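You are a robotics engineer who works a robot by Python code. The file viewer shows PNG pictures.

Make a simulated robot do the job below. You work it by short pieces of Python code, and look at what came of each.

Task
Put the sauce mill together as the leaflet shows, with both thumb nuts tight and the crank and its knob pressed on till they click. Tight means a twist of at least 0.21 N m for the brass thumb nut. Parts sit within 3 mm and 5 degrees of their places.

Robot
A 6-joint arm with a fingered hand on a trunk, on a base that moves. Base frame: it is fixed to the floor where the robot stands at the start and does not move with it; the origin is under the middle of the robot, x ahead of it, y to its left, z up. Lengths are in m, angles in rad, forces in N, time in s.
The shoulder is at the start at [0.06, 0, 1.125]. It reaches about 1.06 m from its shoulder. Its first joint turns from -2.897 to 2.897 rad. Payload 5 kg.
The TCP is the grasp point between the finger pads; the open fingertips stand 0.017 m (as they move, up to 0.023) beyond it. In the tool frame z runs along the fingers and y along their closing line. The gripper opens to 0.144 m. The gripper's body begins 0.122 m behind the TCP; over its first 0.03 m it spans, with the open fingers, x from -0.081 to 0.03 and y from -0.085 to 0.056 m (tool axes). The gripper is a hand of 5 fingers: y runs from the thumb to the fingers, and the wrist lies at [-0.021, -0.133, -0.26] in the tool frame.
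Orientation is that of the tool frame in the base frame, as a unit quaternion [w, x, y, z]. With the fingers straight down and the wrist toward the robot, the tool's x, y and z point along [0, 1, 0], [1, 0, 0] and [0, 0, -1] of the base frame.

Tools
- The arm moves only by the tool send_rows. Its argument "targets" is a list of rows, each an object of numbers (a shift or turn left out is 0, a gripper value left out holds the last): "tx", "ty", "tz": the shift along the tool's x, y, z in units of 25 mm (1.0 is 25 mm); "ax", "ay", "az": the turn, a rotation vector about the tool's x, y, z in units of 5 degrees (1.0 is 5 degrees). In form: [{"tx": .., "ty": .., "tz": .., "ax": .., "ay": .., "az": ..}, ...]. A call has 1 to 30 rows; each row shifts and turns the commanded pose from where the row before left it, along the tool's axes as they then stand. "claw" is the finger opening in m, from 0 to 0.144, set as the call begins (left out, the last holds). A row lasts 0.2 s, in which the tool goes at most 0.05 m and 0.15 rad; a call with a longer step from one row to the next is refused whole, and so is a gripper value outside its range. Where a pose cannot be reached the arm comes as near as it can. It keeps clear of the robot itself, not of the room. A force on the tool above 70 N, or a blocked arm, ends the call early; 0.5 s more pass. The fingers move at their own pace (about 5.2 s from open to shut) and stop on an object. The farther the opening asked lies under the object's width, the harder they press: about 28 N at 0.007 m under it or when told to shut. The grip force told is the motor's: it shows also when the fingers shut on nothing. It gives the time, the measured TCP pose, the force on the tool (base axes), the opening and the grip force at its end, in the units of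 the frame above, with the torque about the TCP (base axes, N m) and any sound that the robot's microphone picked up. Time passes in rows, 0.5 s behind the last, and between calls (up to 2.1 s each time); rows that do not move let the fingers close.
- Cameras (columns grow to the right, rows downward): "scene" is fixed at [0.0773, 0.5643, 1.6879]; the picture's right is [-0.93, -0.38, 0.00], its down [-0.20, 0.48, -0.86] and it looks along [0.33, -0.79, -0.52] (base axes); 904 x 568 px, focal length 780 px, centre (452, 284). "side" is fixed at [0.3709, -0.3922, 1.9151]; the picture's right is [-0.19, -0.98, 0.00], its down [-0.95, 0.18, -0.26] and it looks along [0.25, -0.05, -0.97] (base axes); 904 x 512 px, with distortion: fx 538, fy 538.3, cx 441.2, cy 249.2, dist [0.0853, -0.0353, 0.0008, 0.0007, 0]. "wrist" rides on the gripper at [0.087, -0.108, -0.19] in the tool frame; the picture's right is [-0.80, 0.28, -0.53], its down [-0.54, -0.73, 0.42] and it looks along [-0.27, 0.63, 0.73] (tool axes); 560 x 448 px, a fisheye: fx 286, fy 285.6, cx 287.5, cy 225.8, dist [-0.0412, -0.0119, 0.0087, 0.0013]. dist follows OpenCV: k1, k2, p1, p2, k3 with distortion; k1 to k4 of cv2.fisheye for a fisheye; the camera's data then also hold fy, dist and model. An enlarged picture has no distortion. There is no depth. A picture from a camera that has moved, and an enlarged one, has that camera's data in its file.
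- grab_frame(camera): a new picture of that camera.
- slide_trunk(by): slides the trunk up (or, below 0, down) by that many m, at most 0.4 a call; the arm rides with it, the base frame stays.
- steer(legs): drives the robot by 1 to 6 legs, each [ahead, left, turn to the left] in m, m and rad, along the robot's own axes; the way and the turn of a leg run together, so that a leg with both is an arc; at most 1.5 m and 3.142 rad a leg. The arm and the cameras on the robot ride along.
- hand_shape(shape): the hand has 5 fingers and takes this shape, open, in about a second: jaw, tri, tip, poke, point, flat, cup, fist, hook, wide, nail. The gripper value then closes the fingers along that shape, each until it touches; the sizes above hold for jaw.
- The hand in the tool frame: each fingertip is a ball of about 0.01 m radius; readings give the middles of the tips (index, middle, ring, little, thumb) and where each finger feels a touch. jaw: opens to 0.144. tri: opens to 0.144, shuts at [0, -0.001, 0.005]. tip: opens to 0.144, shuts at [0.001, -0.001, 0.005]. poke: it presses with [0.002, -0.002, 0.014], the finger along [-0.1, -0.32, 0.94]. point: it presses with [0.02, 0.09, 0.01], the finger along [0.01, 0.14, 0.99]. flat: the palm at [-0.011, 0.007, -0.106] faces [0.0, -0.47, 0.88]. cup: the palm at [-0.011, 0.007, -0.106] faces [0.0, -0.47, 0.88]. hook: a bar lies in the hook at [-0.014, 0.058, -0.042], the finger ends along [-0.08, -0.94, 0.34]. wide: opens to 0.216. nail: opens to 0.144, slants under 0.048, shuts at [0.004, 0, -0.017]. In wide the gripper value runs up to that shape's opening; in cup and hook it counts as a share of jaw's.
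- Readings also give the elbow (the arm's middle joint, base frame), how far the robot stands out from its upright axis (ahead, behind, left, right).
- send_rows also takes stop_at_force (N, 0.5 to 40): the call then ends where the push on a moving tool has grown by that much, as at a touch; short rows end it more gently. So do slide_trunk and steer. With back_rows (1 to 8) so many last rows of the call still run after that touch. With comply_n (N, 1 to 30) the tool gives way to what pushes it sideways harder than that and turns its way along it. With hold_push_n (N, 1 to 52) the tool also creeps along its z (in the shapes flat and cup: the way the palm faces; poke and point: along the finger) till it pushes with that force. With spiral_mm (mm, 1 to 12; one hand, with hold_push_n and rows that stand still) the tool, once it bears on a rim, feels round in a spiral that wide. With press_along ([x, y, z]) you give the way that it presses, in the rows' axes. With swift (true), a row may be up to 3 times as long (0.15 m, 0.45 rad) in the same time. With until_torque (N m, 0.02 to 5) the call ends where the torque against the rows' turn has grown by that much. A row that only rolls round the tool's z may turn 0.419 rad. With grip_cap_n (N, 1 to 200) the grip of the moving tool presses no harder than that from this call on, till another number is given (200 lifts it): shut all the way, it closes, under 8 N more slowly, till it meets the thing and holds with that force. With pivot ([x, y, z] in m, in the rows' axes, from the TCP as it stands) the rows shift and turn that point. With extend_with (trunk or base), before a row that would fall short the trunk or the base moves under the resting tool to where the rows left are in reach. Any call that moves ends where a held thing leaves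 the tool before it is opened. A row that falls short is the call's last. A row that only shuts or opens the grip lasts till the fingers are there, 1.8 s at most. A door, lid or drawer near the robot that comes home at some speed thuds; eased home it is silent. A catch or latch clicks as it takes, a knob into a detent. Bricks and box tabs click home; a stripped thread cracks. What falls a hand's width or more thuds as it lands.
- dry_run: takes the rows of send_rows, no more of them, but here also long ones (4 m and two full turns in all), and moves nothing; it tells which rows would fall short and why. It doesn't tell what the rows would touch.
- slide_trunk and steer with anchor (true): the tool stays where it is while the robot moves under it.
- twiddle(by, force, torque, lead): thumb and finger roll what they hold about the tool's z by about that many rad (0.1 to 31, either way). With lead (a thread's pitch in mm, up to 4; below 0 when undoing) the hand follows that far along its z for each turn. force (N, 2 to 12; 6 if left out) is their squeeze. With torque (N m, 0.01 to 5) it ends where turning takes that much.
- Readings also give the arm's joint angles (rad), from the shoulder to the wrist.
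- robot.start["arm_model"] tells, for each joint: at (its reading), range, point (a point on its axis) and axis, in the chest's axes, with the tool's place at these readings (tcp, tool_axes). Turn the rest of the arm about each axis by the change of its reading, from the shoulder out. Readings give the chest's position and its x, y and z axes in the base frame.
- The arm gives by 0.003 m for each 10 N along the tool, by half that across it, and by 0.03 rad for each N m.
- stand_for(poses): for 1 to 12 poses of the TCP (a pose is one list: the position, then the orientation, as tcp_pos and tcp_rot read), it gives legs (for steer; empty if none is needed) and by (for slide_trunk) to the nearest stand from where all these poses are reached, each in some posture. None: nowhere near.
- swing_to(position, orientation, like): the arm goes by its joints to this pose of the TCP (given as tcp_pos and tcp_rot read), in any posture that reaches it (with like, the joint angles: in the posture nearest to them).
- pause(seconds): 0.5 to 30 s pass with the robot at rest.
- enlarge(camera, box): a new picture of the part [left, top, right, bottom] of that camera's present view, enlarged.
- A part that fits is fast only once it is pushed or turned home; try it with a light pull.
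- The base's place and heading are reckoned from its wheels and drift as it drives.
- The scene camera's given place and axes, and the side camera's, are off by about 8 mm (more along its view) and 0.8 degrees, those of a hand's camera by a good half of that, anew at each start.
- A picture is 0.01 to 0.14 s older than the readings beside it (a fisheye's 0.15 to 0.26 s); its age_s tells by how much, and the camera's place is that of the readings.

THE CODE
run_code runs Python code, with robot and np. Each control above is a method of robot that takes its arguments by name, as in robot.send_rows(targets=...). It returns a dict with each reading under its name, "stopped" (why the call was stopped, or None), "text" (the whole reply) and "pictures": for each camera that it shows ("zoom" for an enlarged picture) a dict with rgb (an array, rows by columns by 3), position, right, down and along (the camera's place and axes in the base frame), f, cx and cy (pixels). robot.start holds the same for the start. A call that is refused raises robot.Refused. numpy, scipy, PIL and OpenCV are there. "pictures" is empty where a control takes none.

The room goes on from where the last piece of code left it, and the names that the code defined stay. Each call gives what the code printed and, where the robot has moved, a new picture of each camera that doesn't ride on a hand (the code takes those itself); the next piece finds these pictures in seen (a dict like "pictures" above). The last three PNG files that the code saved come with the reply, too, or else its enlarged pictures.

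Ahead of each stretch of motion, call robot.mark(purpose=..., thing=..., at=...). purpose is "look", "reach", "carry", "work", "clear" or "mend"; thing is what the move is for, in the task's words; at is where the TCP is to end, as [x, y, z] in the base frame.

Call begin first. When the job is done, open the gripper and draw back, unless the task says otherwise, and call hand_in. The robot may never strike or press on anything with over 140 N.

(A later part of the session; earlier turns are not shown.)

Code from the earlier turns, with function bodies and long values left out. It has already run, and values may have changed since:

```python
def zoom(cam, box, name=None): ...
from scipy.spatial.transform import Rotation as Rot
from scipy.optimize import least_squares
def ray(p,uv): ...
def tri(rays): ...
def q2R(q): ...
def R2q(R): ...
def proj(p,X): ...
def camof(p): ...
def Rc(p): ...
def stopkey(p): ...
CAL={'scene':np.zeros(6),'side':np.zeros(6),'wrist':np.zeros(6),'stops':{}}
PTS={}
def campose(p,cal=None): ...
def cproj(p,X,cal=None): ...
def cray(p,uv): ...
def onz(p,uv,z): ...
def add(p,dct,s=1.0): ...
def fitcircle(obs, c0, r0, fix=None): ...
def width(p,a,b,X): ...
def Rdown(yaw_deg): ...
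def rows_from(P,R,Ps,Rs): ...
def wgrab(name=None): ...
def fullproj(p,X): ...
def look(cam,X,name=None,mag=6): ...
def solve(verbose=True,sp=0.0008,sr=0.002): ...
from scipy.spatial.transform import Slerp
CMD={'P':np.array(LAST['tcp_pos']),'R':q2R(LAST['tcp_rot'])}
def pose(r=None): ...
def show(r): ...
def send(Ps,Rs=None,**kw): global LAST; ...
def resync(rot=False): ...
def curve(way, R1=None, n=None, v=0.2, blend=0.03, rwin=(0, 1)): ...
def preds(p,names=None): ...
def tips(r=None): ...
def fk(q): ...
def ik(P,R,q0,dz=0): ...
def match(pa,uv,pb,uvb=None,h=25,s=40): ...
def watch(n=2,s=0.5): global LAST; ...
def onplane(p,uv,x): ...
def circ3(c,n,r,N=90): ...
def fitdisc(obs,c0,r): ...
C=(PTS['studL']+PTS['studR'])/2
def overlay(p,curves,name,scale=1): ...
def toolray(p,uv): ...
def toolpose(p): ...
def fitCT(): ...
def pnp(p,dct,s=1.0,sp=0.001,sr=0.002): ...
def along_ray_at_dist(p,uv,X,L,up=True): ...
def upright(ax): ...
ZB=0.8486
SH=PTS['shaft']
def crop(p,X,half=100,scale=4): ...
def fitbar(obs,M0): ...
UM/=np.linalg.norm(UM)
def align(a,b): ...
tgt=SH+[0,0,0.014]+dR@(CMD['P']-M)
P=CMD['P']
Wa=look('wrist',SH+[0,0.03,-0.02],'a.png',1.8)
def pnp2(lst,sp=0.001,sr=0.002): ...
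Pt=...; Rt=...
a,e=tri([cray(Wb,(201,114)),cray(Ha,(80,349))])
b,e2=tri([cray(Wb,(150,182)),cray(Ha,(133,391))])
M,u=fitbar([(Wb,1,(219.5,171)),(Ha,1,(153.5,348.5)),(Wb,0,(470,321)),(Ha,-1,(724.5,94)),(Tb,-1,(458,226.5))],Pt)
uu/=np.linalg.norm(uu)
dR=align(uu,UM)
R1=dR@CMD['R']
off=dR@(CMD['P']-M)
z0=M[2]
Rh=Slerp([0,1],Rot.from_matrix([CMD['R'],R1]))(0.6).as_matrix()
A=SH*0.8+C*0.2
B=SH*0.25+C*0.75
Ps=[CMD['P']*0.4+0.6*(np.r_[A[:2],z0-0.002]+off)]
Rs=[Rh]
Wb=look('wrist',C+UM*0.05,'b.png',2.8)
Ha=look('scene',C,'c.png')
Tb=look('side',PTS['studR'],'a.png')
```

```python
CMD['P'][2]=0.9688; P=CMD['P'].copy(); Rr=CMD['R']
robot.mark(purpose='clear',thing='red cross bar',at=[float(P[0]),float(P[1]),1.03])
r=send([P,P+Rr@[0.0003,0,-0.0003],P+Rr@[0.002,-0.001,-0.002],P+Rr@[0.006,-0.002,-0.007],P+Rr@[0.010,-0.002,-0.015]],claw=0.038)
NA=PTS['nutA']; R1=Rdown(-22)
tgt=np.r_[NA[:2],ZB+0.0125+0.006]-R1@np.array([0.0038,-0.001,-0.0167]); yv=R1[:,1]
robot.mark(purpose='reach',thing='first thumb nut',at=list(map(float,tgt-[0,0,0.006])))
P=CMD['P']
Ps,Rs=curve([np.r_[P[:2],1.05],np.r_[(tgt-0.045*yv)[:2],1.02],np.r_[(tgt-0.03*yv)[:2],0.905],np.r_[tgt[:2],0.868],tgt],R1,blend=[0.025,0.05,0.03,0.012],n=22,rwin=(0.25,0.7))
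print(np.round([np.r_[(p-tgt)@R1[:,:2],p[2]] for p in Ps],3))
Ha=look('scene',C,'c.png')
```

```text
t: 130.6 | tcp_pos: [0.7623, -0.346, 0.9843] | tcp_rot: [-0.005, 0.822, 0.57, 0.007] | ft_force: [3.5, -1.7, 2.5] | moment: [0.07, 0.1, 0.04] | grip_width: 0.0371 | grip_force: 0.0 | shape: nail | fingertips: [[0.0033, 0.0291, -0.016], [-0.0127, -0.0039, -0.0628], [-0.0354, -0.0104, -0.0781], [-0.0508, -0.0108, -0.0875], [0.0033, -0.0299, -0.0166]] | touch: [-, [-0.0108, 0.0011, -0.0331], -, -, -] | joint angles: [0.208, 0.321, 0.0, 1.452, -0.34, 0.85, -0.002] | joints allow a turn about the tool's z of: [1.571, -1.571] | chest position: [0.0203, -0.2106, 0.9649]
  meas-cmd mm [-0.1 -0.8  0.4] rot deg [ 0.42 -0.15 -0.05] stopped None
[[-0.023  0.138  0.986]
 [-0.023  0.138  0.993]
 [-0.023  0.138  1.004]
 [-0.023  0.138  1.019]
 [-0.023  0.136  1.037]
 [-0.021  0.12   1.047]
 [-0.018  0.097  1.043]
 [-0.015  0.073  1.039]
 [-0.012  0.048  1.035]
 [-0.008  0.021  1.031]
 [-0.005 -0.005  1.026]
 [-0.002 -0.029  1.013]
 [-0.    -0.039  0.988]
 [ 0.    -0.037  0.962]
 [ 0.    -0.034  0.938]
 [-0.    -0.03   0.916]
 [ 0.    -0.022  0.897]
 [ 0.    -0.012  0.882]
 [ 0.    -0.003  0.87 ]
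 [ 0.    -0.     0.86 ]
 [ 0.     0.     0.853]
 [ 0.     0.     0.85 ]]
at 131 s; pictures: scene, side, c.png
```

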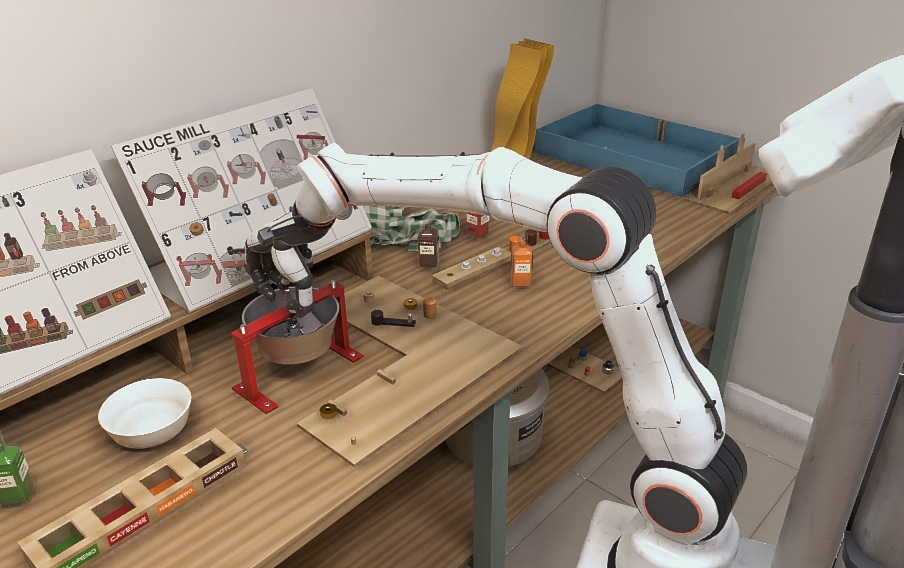

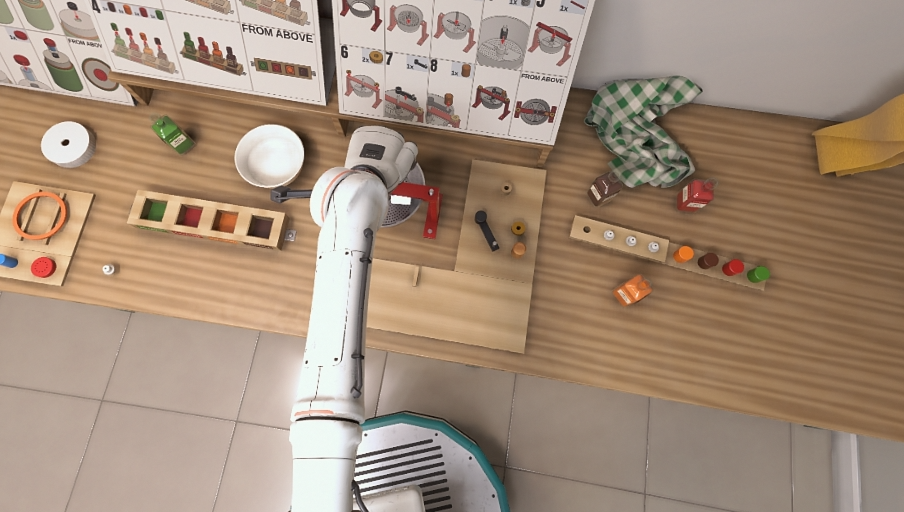

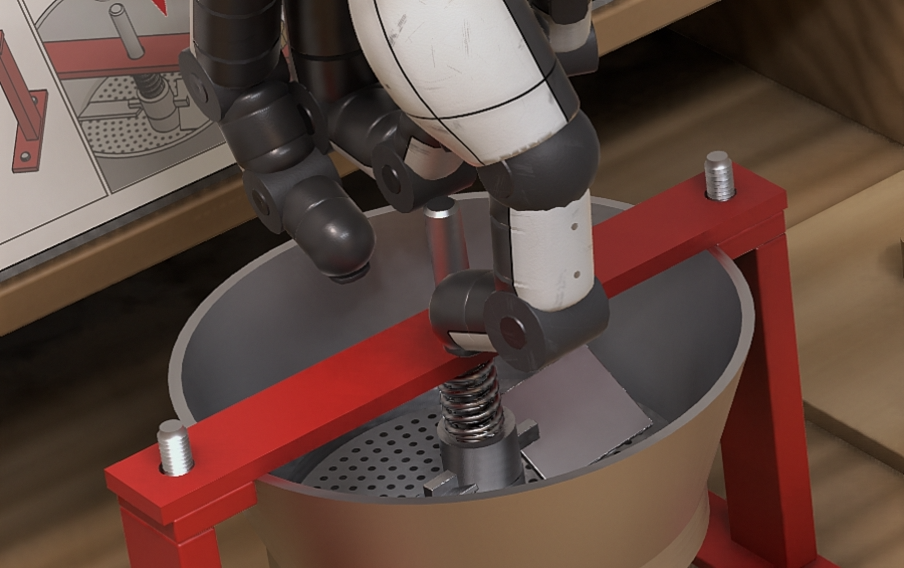

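```python
r=send(Ps,Rs)
Wa=look('wrist',NA,'a.png',2); Wb=look('wrist',NA,'c.png',6); Ha=look('scene',NA+[0,0,0.04],'b.png')
print(preds(Wa),preds(Wb),[cproj(Wb,t) for t in tips()],[cproj(Ha,t) for t in tips()])
```

```text
t: 135.3 | tcp_pos: [0.642, -0.2719, 0.849] | tcp_rot: [-0.005, 0.828, 0.561, 0.001] | ft_force: [-0.4, 0.0, -0.7] | moment: [0.0, 0.0, -0.01] | grip_width: 0.0369 | grip_force: 0.0 | shape: nail | fingertips: [[0.0033, 0.0291, -0.016], [-0.0124, -0.006, -0.067], [-0.0354, -0.0104, -0.0781], [-0.0508, -0.0108, -0.0875], [0.0033, -0.0299, -0.0166]] | joint angles: [0.082, 0.096, 0.0, 2.084, -0.597, 0.442, 0.592] | joints allow a turn about the tool's z of: [3.665, 0.0] | chest position: [0.0203, -0.2105, 0.9646]
  meas-cmd mm [-1.1  0.3 -1.4] rot deg [0.54 0.23 0.24] stopped None
{'barL': (190, 288), 'barM': (343, 365), 'barR': (463, 424), 'boltL': (242, 80), 'boltR': (437, 217), 'corner1': (205, 169), 'crank_hub': (535, 224), 'nutA': (274, 237), 'peg': (187, 390), 'spring': (447, 326), 'hub': (437, 63)} {'corner1': (11, 4), 'nutA': (284, 274)} [array([351.3654, 101.6739]), array([236.0943, 476.922 ])] [array([405.6523, 348.5709]), array([542.4882, 442.802 ])]
at 135 s; pictures: scene, side, a.png, c.png, b.png
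```

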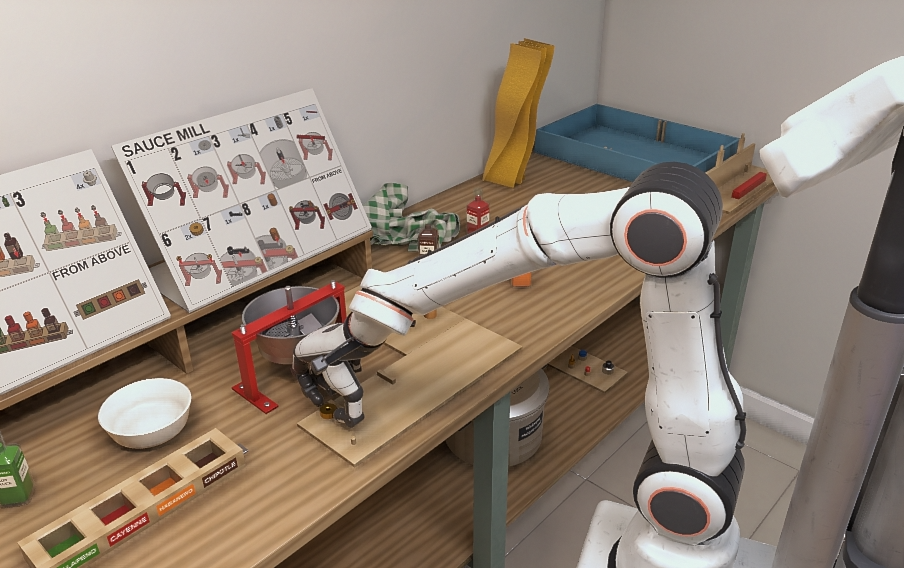

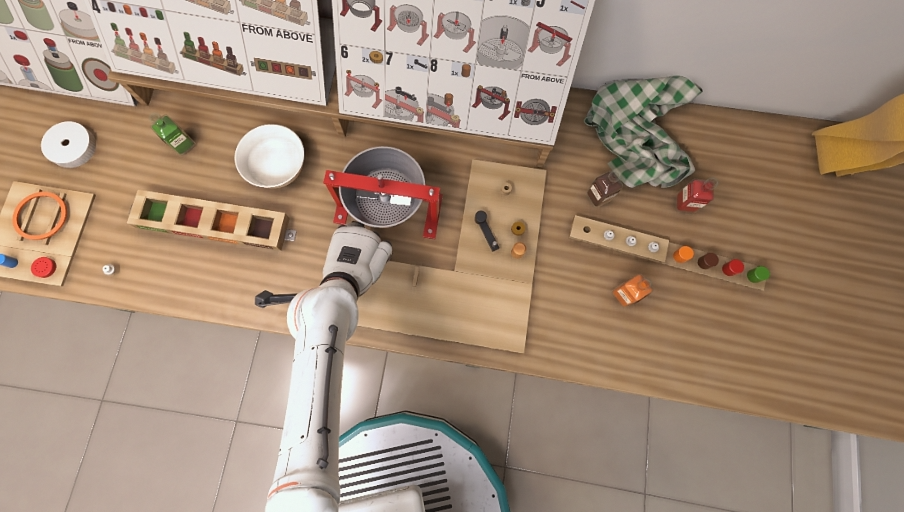

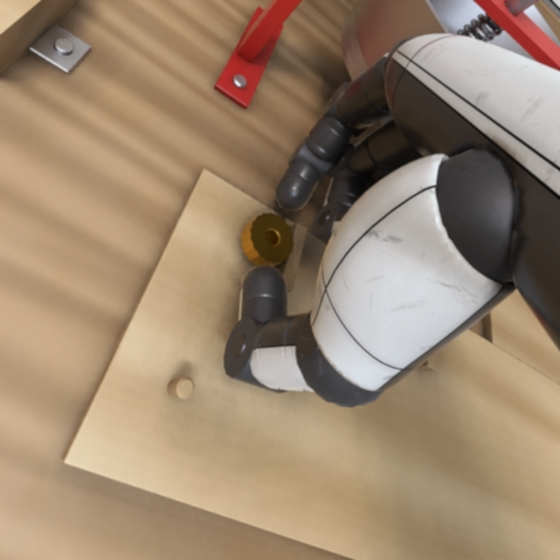

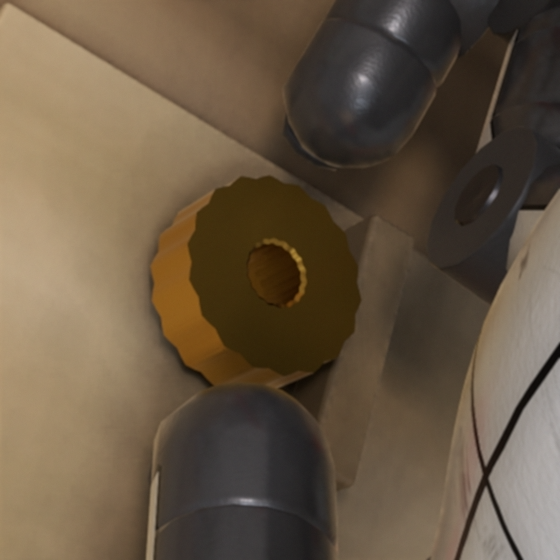

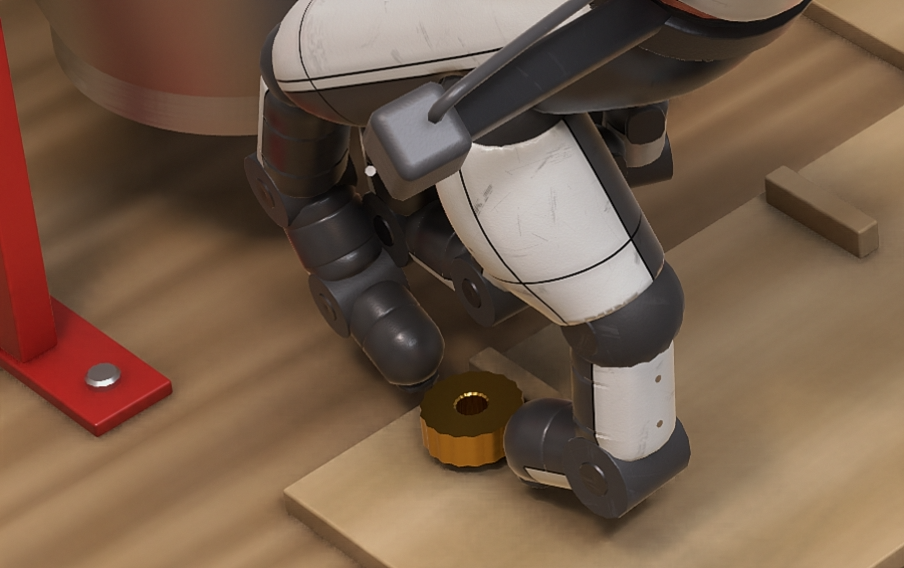

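```python
Pt,Rt=pnp2([(Wa,{'boltL':(240.5,80.5),'nutA':(272.5,237),'peg':(184.5,388.5),'corner1':(204,168)}),(Wb,{'nutA':(277,273)})])
b=Rt.T@(NA-Pt); print(b,Pt-CMD['P'],np.degrees(Rot.from_matrix(Rt@CMD['R'].T).as_rotvec()))
CMD['P']=Pt.copy()
tgt=CMD['P']+CMD['R']@[b[0]-0.0036,b[1]+0.0015,0]; tgt[2]=0.8436
P=CMD['P']
r=send([P*0.5+tgt*0.5,tgt],claw=0.033)
r=send([tgt]*4,claw=0.0,grip_cap_n=6)
watch(1)
Wb=look('wrist',NA,'c.png',6); Ha=look('scene',NA+[0,0,0.04],'b.png')
```

```text
pnp [-0.0003 -0.0006  0.0006 -0.0006  0.0002  0.0007] err [-0.1 -0.5  0.1  0.2  0.7  0.4 -0.4  0.7 -0.  -0.2]
[ 0.0036 -0.0004 -0.012 ] [-0.0005  0.0005  0.0001] [0.3718 0.1976 0.2197]
t: 136.2 | tcp_pos: [0.6436, -0.2705, 0.843] | tcp_rot: [-0.004, 0.828, 0.56, 0.002] | ft_force: [-0.5, 0.2, -0.6] | moment: [0.01, 0.0, 0.02] | grip_width: 0.0325 | grip_force: 0.0 | shape: nail | fingertips: [[0.0032, 0.0249, -0.0171], [-0.0115, -0.0051, -0.0684], [-0.0353, -0.0099, -0.0801], [-0.0511, -0.0115, -0.0881], [0.0028, -0.0264, -0.0175]] | joint angles: [0.084, 0.108, 0.0, 2.086, -0.607, 0.426, 0.613] | joints allow a turn about the tool's z of: [3.665, 0.0] | chest position: [0.0203, -0.2105, 0.9646]
  meas-cmd mm [-0.   1.6 -0.6] rot deg [0.51 0.07 0.14] stopped None
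t: 137.9 | tcp_pos: [0.6436, -0.2705, 0.843] | tcp_rot: [-0.004, 0.828, 0.56, 0.002] | ft_force: [-0.5, 0.0, 0.5] | mean force: [-0.08, 0.07, 0.11] | moment: [-0.01, 0.07, 0.0] | grip_width: 0.0222 | grip_force: 6.2 | shape: nail | fingertips: [[0.004, 0.0206, -0.0153], [-0.0124, -0.0048, -0.0815], [-0.0349, -0.0092, -0.0914], [-0.0519, -0.0076, -0.0995], [0.0031, -0.0233, -0.0179]] | touch: [[0.0043, 0.0132, -0.0164], -, -, -, [0.0012, -0.0137, -0.0173]] | joint angles: [0.084, 0.108, 0.0, 2.087, -0.609, 0.426, 0.614] | joints allow a turn about the tool's z of: [3.665, 0.0] | chest position: [0.0203, -0.2105, 0.9646]
  meas-cmd mm [-0.   1.6 -0.6] rot deg [0.51 0.07 0.14] stopped None
138.4 [0.6436, -0.2705, 0.843] w 0.022 gf 6.0 [0.004, 0.0206, -0.0153] [0.0031, -0.0233, -0.0179] mid [-0.0117, -0.0024, -0.0825] touch [[0.0053, 0.0129, -0.016], None, None, None, [0.0015, -0.0146, -0.0182]] F [-0.01, -0.25, 0.21] [-0.01, 0.0, -0.03]
at 138 s; pictures: scene, side, c.png, b.png
```

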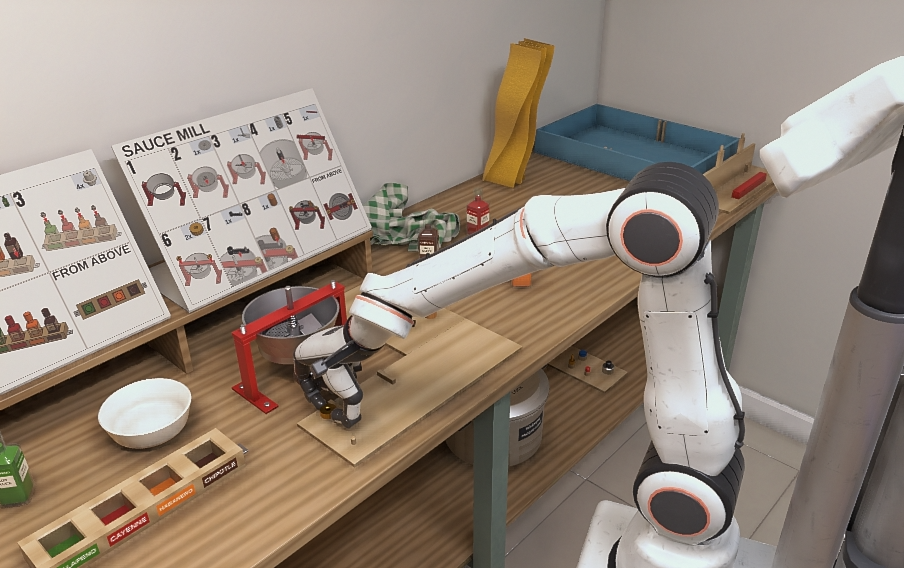

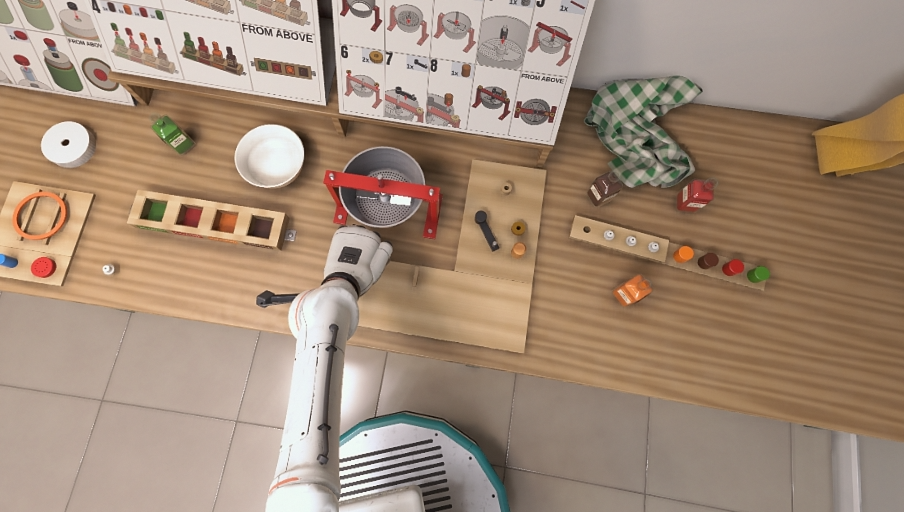

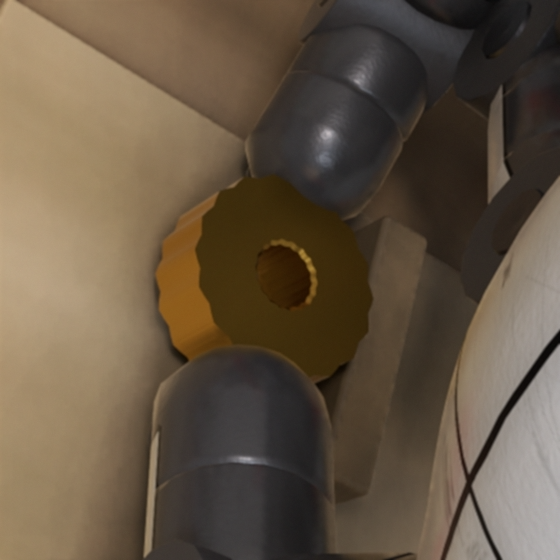

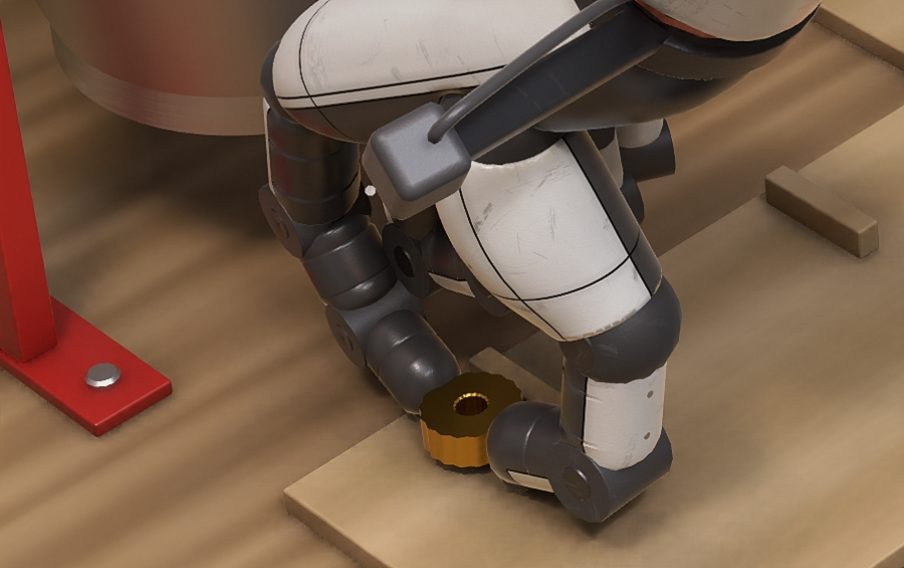

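```python
nt=CMD['R'].T@(NA-CMD['P']); print(nt)
SL=PTS['studL']; R1=Rdown(-12); yv=CMD['R'][:,1]; P=CMD['P']
tgt=SL+[0,0,0.014+0.007]-R1@nt
robot.mark(purpose='carry',thing='first thumb nut',at=list(map(float,tgt-[0,0,0.009])))
Ps,Rs=curve([P+[0,0,0.02],np.r_[(P-0.028*yv)[:2],0.905],np.r_[(P-0.028*yv)[:2],1.025],np.r_[tgt[:2],1.025],tgt],R1,blend=[0.008,0.03,0.05,0.025],n=25,rwin=(0.45,0.9))
r=send(Ps,Rs)
Wa=look('wrist',SL,'a.png',2); Wb=look('wrist',SL+[0,0,0.008],'c.png',6); Ha=look('scene',SL+[0,0,0.02],'b.png')
print(preds(Wa),preds(Wb))
```

```text
[ 0.0035 -0.0014 -0.0189]
t: 143.8 | tcp_pos: [0.7905, -0.2743, 0.9899] | tcp_rot: [-0.001, 0.778, 0.628, -0.001] | ft_force: [0.5, 0.8, -0.7] | moment: [0.04, 0.02, -0.03] | grip_width: 0.022 | grip_force: 6.0 | shape: nail | fingertips: [[0.004, 0.0206, -0.0153], [-0.0117, -0.0024, -0.0825], [-0.0364, -0.0069, -0.0941], [-0.0529, -0.0064, -0.0997], [0.0031, -0.0233, -0.0179]] | touch: [[0.0049, 0.0125, -0.0156], -, -, -, [0.0023, -0.015, -0.0181]] | joint angles: [0.105, 0.377, 0.0, 1.356, -0.328, 0.895, -0.077] | joints allow a turn about the tool's z of: [1.396, -1.396] | chest position: [0.0208, -0.2105, 0.9646]
  meas-cmd mm [ 0.7 -0.1 -0.3] rot deg [ 0.02  0.16 -0.18] stopped None
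{'boltL': (171, 318), 'boltR': (352, 445), 'corner1': (104, 430), 'corner3': (527, 378), 'crank_hub': (459, 452), 'crank_pin': (482, 545), 'nutA': (144, 517), 'nutB': (508, 505), 'studL': (287, 233), 'studR': (506, 408), 'hub': (340, 336), 'shaft': (442, 323)} {'studL': (256, 287)}
at 144 s; pictures: scene, side, a.png, c.png, b.png
```

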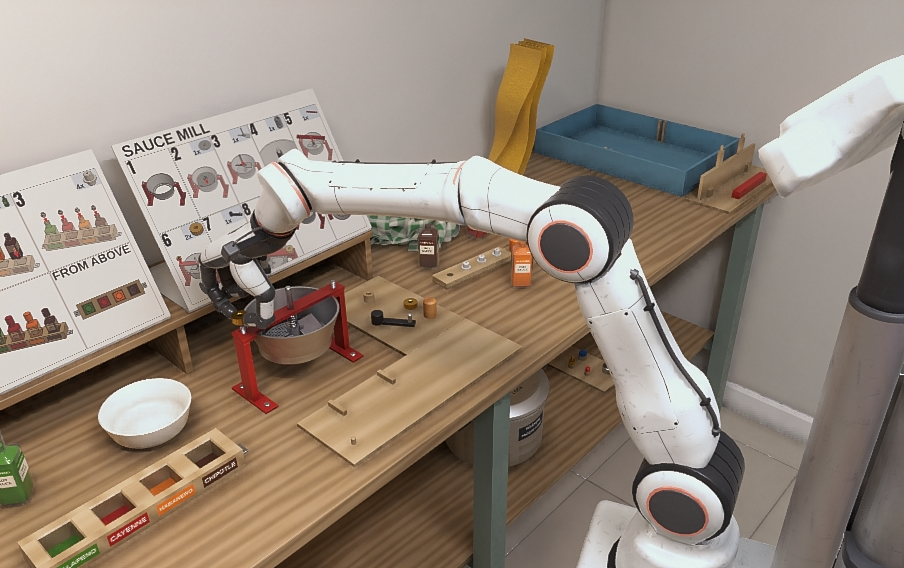

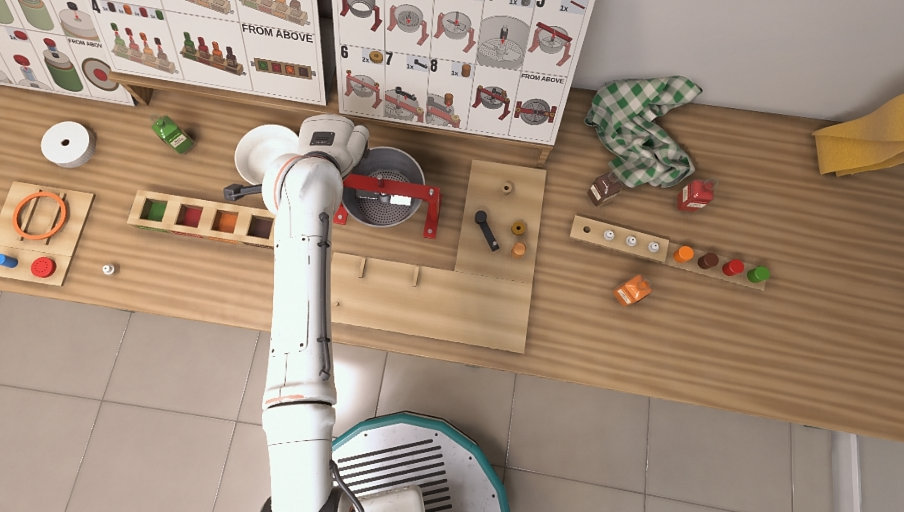

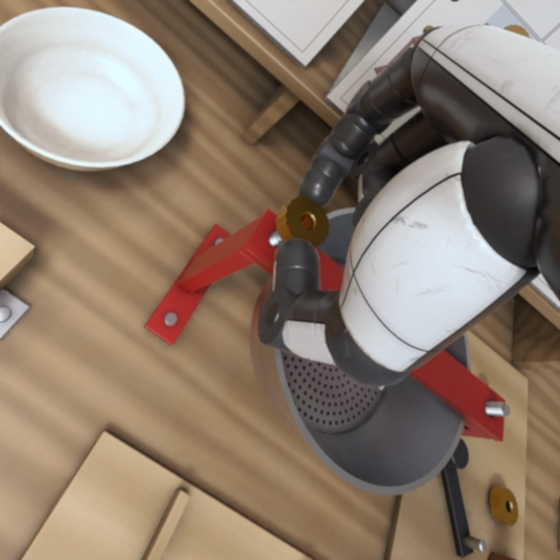

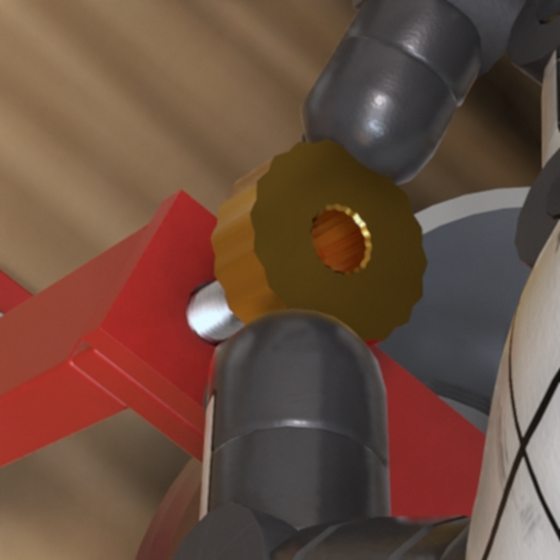

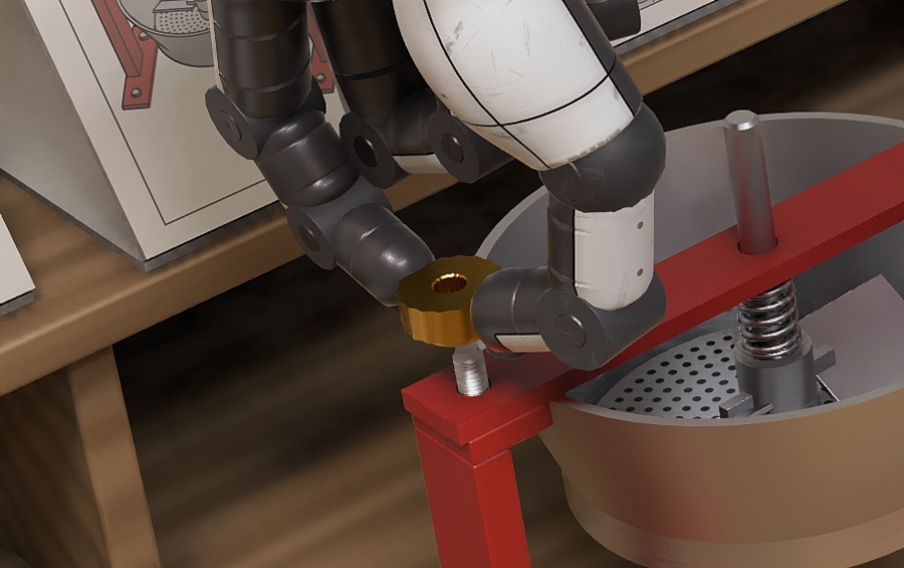

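```python
Pt,Rt=pnp2([(Wa,{'boltL':(171,319),'crank_pin':(482,545),'nutB':(509,506),'studR':(506.5,410),'corner1':(104,430)})])
top,e=tri([cray(Wb,(341,239)),cray(Ha,(449.5,282.5))]); print(top,e,Rt.T@(top-Pt),Pt-CMD['P'])
def fitcyl(top0,obs,r,centers=(),fixh=None):
    # obs: (pic, level 0 top / 1 bottom, [uv]); returns top centre, axis, height
    def res(x):
        n=np.array([x[3],x[4],1]); n=n/np.linalg.norm(n); out=[]
        for p,lv,uvs in obs:
            c=x[:3]-n*x[5]*lv; E=cproj(p,circ3(c,n,r,720)); k=np.linalg.norm(p['position']-c)/p['f']*1000; cc=cproj(p,c)
            for uv in uvs:
                d=np.linalg.norm(E-uv,axis=1); i=d.argmin(); t=E[(i+1)%720]-E[i-1]; t/=np.linalg.norm(t)
                out.append((t[0]*(uv[1]-E[i,1])-t[1]*(uv[0]-E[i,0]))*k)
        for p,uv in centers: out+=list((cproj(p,x[:3])-uv)*np.linalg.norm(p['position']-x[:3])/p['f']*1000)
        if fixh: out.append((x[5]-fixh)*3000)
        return out
    s=least_squares(res,np.r_[top0,0,0,fixh or 0.011],x_scale=[.001,.001,.001,.03,.03,.001]); x=s.x; n=np.array([x[3],x[4],1]); n/=np.linalg.norm(n)
    print('cyl',x[:3],'tilt',np.degrees(n[:2]),'h',x[5],'res',np.round(s.fun,1)); return x[:3],n,x[5]
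top,ax,h=fitcyl(top,[(Wb,0,[(252,225),(318,140),(425,255),(372,340),(285,307),(394,182)]),(Wb,1,[(213,250),(235,184),(235,320)]),(Ha,0,[(398,291),(455,255),(440,311)]),(Ha,1,[(402,322),(445,346)])],0.0141,[(Wb,(341,239)),(Ha,(449.5,282.5))])
print('tool axis',Rt.T@ax,'bottom',top-ax*0.014,SL-(top-ax*0.014))
cs=[circ3(top,ax,0.0141,40),circ3(top-ax*h,ax,0.0141,40),circ3(SL-[0,0,0.0115],[0,0,1],0.004,16),circ3(SL-[0,0,0.001],[0,0,1],0.004,16)]
overlay(crop(Wb,top,200,2),cs,'a.png'); overlay(crop(Ha,top-[0,0,0.012],100,4),cs,'b.png')
```

```text
pnp [ 0.0004  0.0001 -0.0001  0.0003  0.0003  0.0005] err [ 0.2 -0.7  0.5  0.7 -0.6 -0.1 -0.4 -0.8  0.2  0.7]
[ 0.7904 -0.2704  1.0092] [np.float64(0.00014138477030740615), np.float64(0.00014138477030718304)] [ 0.0037 -0.0012 -0.019 ] [ 0.0009  0.     -0.    ]
cyl [ 0.7908 -0.271   1.0084] tilt [ 2.0308 -0.513 ] h 0.01027810528886055 res [-0.1 -0.2 -0.2 -0.4  0.1 -0.3 -0.4 -0.3  0.1 -0.5  0.2 -0.2  0.4  0.4  0.1 -0.1  0.3  0.2]
tool axis [ 0.0008  0.0334 -0.9994] bottom [ 0.7903 -0.2709  0.9944] [-0.0012  0.0004 -0.0063]
at 144 s; pictures: a.png, b.png
```

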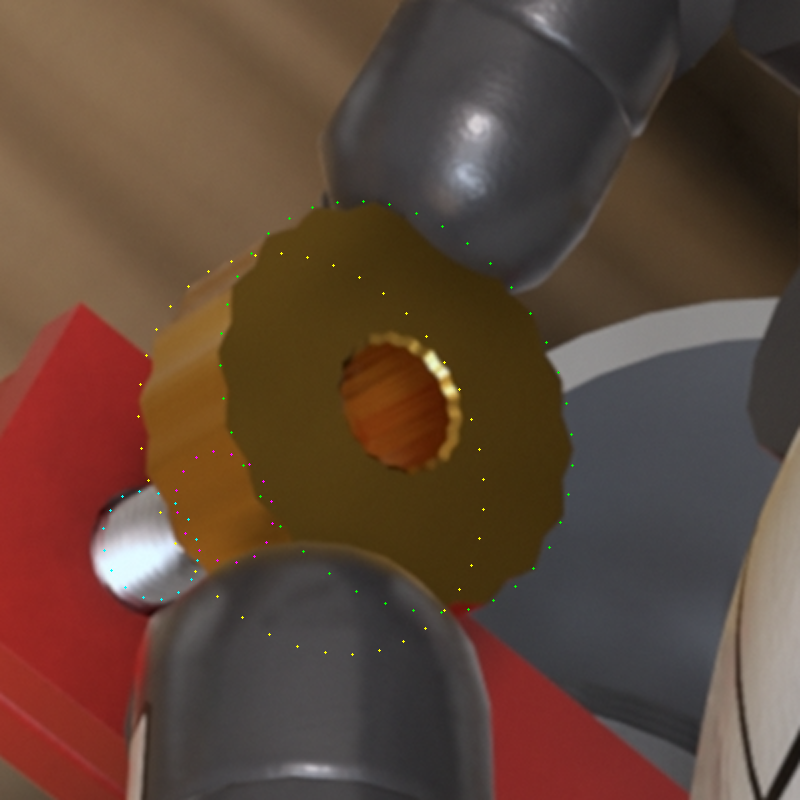

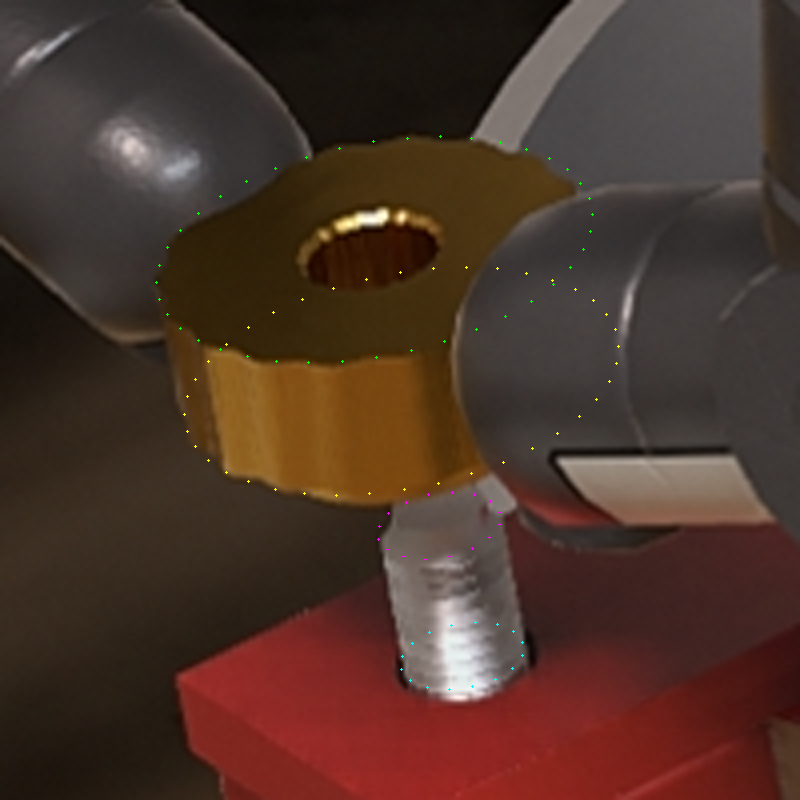

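```python
CMD['P']=Pt.copy(); P=CMD['P']+[-0.0011,0.0003,0]
r=send([P-[0,0,z] for z in (0.002,0.004,0.0055,0.007,0.0085,0.010,0.0115,0.013,0.0145)],stop_at_force=2.5)
Wa=look('wrist',SL,None,2); Wb=look('wrist',SL+[0,0,0.008],'c.png',6); Ha=look('scene',SL+[0,0,0.02],'b.png')
for z in (0.014,0.012,0.010): print(z,cproj(Ha,SL+[0,0,z]))
```

```text
t: 146.1 | tcp_pos: [0.7891, -0.2753, 0.9769] | tcp_rot: [-0.002, 0.778, 0.628, 0.0] | ft_force: [0.2, -0.7, -0.6] | moment: [-0.02, -0.02, -0.02] | grip_width: 0.0218 | grip_force: 6.0 | shape: nail | fingertips: [[0.004, 0.0206, -0.0153], [-0.0117, -0.0024, -0.0825], [-0.0364, -0.0069, -0.0941], [-0.0529, -0.0064, -0.0997], [0.0031, -0.0233, -0.0179]] | touch: [[0.0056, 0.0129, -0.0159], -, -, -, [0.0021, -0.0142, -0.0186]] | joint angles: [0.105, 0.377, 0.0, 1.389, -0.321, 0.857, -0.063] | joints allow a turn about the tool's z of: [1.396, -1.396] | chest position: [0.0208, -0.2106, 0.9646] | stopped in row 9: the force on the tool changed by as much as was asked; the commanded pose now lies on the row's line, as far along as the tool got
  meas-cmd mm [-0.5 -1.4  1.2] rot deg [ 0.18  0.14 -0.18] stopped stopped in row 9: the force on the tool changed by as much as was asked; the commanded pose now lies on the row's line, as far along as the tool got
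0.014 [458.3628 305.362 ]
0.012 [459.4893 311.6667]
0.01 [460.614  317.9611]
at 146 s; pictures: scene, side, c.png, b.png
```

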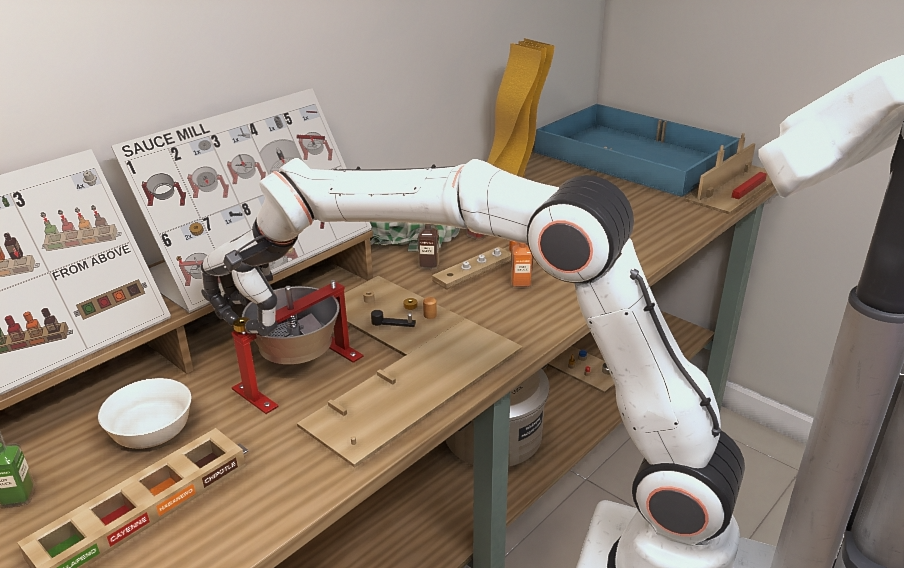

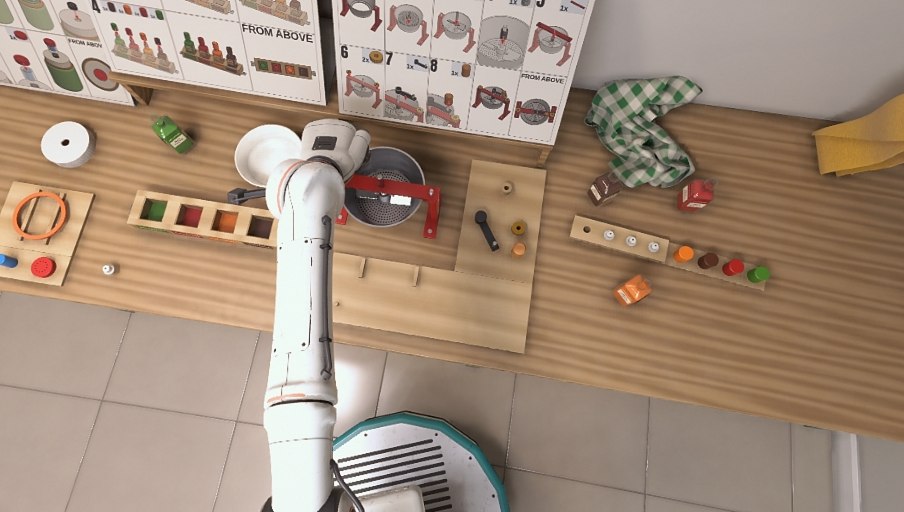

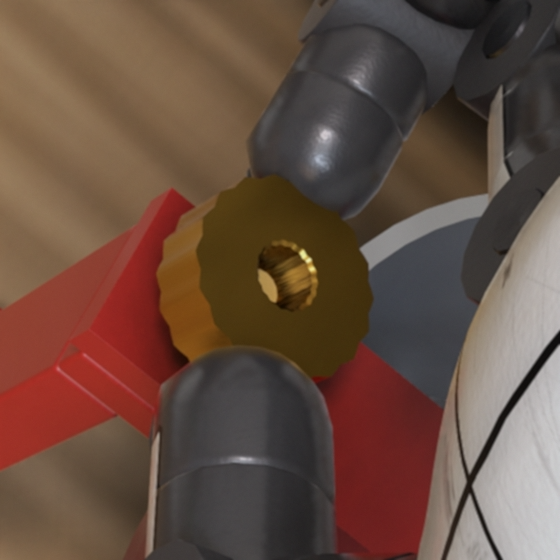

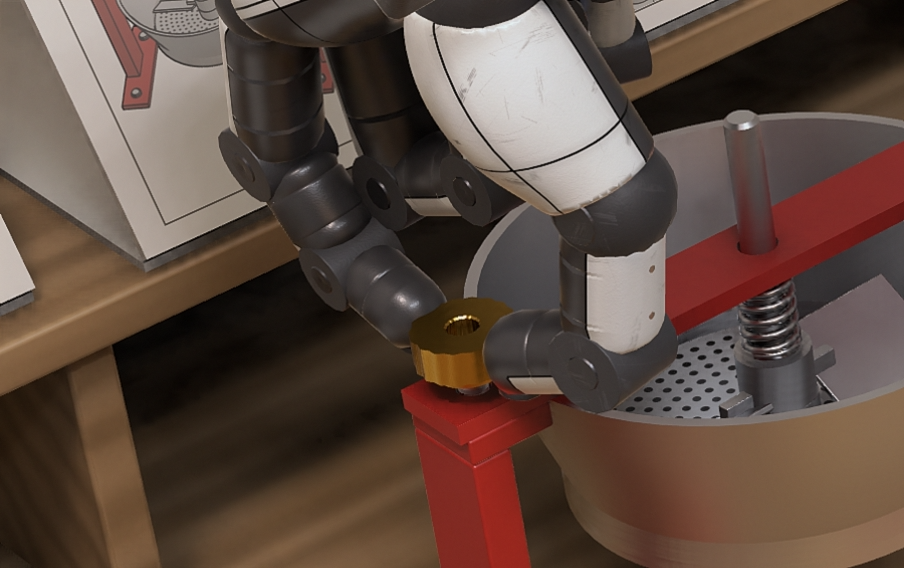

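```python
CMD['P'][2]=0.9773
robot.mark(purpose='work',thing='first thumb nut',at=[0.7895,-0.274,0.971])
def nutz(p,uv,S):
    o,d=cray(p,uv); X,e=tri([(o,d),(np.array(S),np.array([0,0,1.]))]); return X[2]-S[2],2*e[0]
print(nutz(Ha,(463,324.5),SL)); HN=Ha
r=robot.twiddle(by=3.0,force=6,lead=1.25); LAST=r; show(r)
Wb=look('wrist',SL+[0,0,0.008],'c.png',5); Ha=look('scene',SL+[0,0,0.02],'b.png')
m,sc=match(HN,(463,324.5),Ha,h=18); print(m,sc,nutz(Ha,m,SL))
```

```text
(np.float64(0.007851703008467048), np.float64(0.00030701522630269544))
t: 158.8 | tcp_pos: [0.7891, -0.2735, 0.9776] | tcp_rot: [-0.001, 0.778, 0.628, -0.001] | ft_force: [0.2, 0.0, 0.4] | moment: [-0.01, 0.04, -0.02] | grip_width: 0.0275 | grip_force: 0.0 | shape: nail | fingertips: [[0.0121, 0.0257, -0.0143], [-0.0117, -0.0034, -0.0717], [-0.0352, -0.0091, -0.0846], [-0.0517, -0.009, -0.0925], [-0.0057, -0.0255, -0.0184]] | joint angles: [0.103, 0.375, 0.0, 1.391, -0.321, 0.855, -0.059] | chest position: [0.0207, -0.2105, 0.9646] | fingers rolled: 2.985 | strokes: 6
  meas-cmd mm [-0.5  0.4  0.3] rot deg [ 0.02  0.16 -0.18] stopped None
[464.7997 326.8528] 0.88278306 (np.float64(0.007025887810517606), np.float64(0.0006550600129279522))
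at 159 s; pictures: scene, side, c.png, b.png
```

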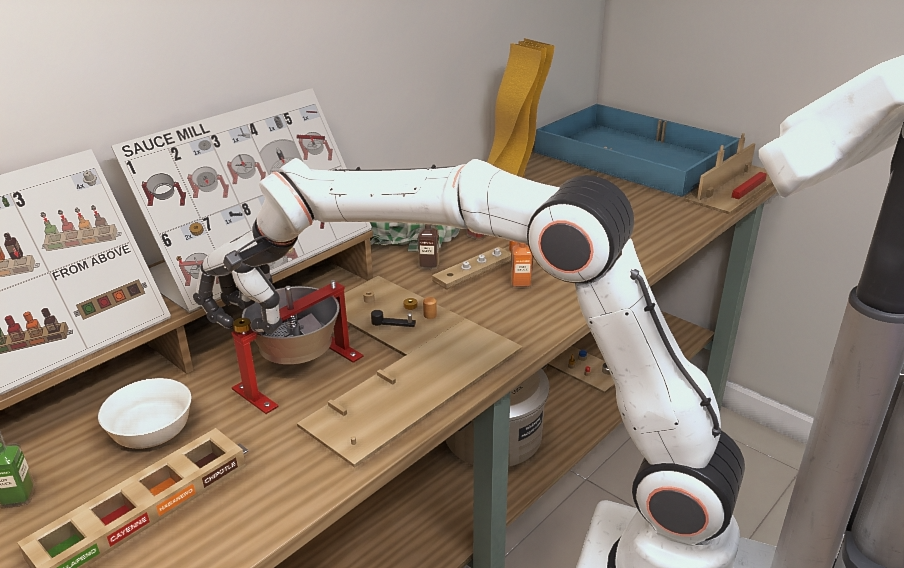

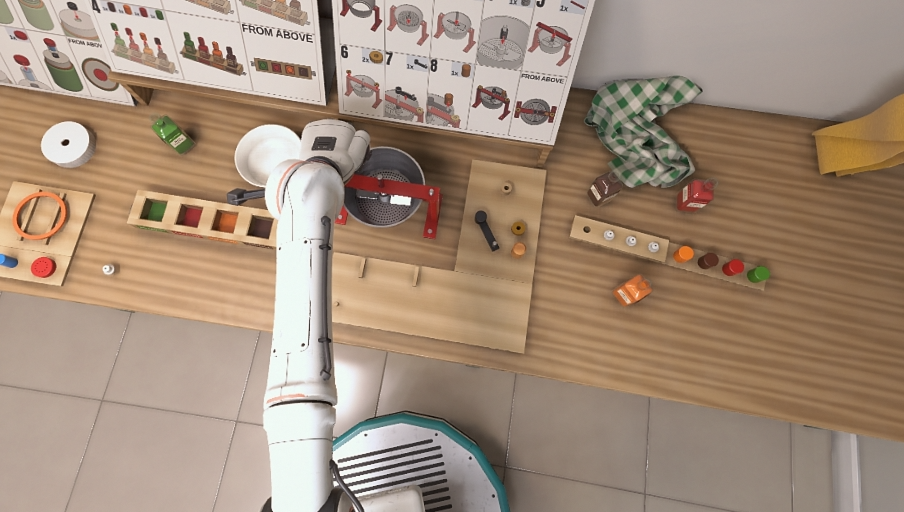

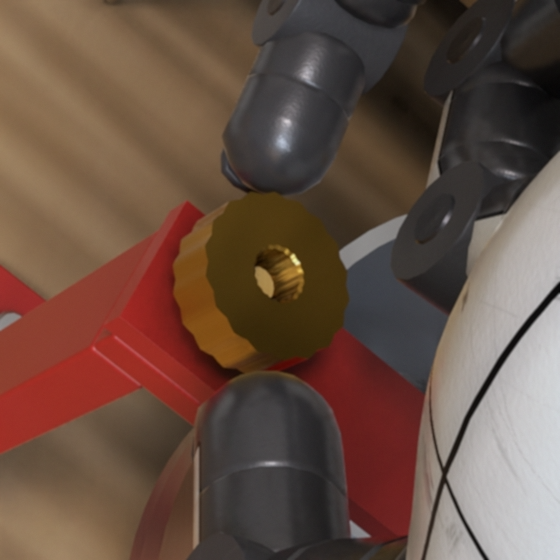

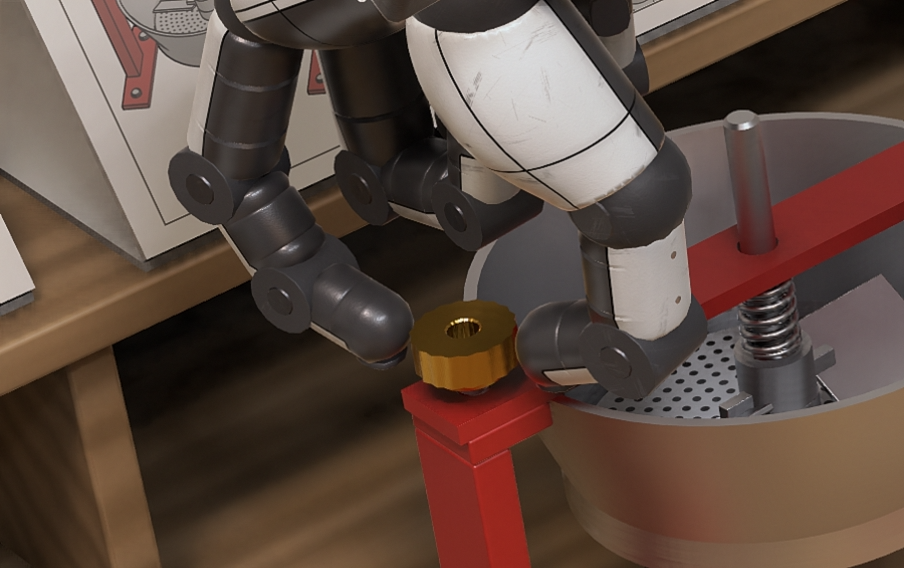

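```python
HN=Ha; UN=m
r=robot.twiddle(by=15.0,force=6,lead=1.25,torque=0.27); LAST=r; show(r)
Wb=look('wrist',SL+[0,0,0.004],'c.png',5); Ha=look('scene',SL+[0,0,0.02],'b.png')
m,sc=match(HN,UN,Ha,h=18); print(m,sc,nutz(Ha,m,SL))
```

```text
t: 212.5 | tcp_pos: [0.7899, -0.2741, 0.9736] | tcp_rot: [-0.001, 0.778, 0.628, -0.001] | ft_force: [0.1, 0.2, -0.1] | mean force: [0.84, -0.46, 0.05] | moment: [-0.02, 0.01, -0.02] | grip_width: 0.0302 | grip_force: 0.1 | shape: nail | fingertips: [[0.0102, 0.0261, -0.0157], [-0.0117, -0.0034, -0.0717], [-0.0349, -0.0098, -0.083], [-0.0525, -0.0095, -0.0935], [-0.0032, -0.0266, -0.0177]] | joint angles: [0.105, 0.377, 0.0, 1.398, -0.319, 0.848, -0.058] | chest position: [0.0208, -0.2105, 0.9646] | fingers rolled: 14.992 | strokes: 26
  meas-cmd mm [ 0.3 -0.2 -3.7] rot deg [ 0.02  0.16 -0.18] stopped None
[467.8586 339.8175] 0.90998024 (np.float64(0.0028441768006581825), np.float64(0.0008438074168720228))
at 212 s; pictures: scene, side, c.png, b.png
```

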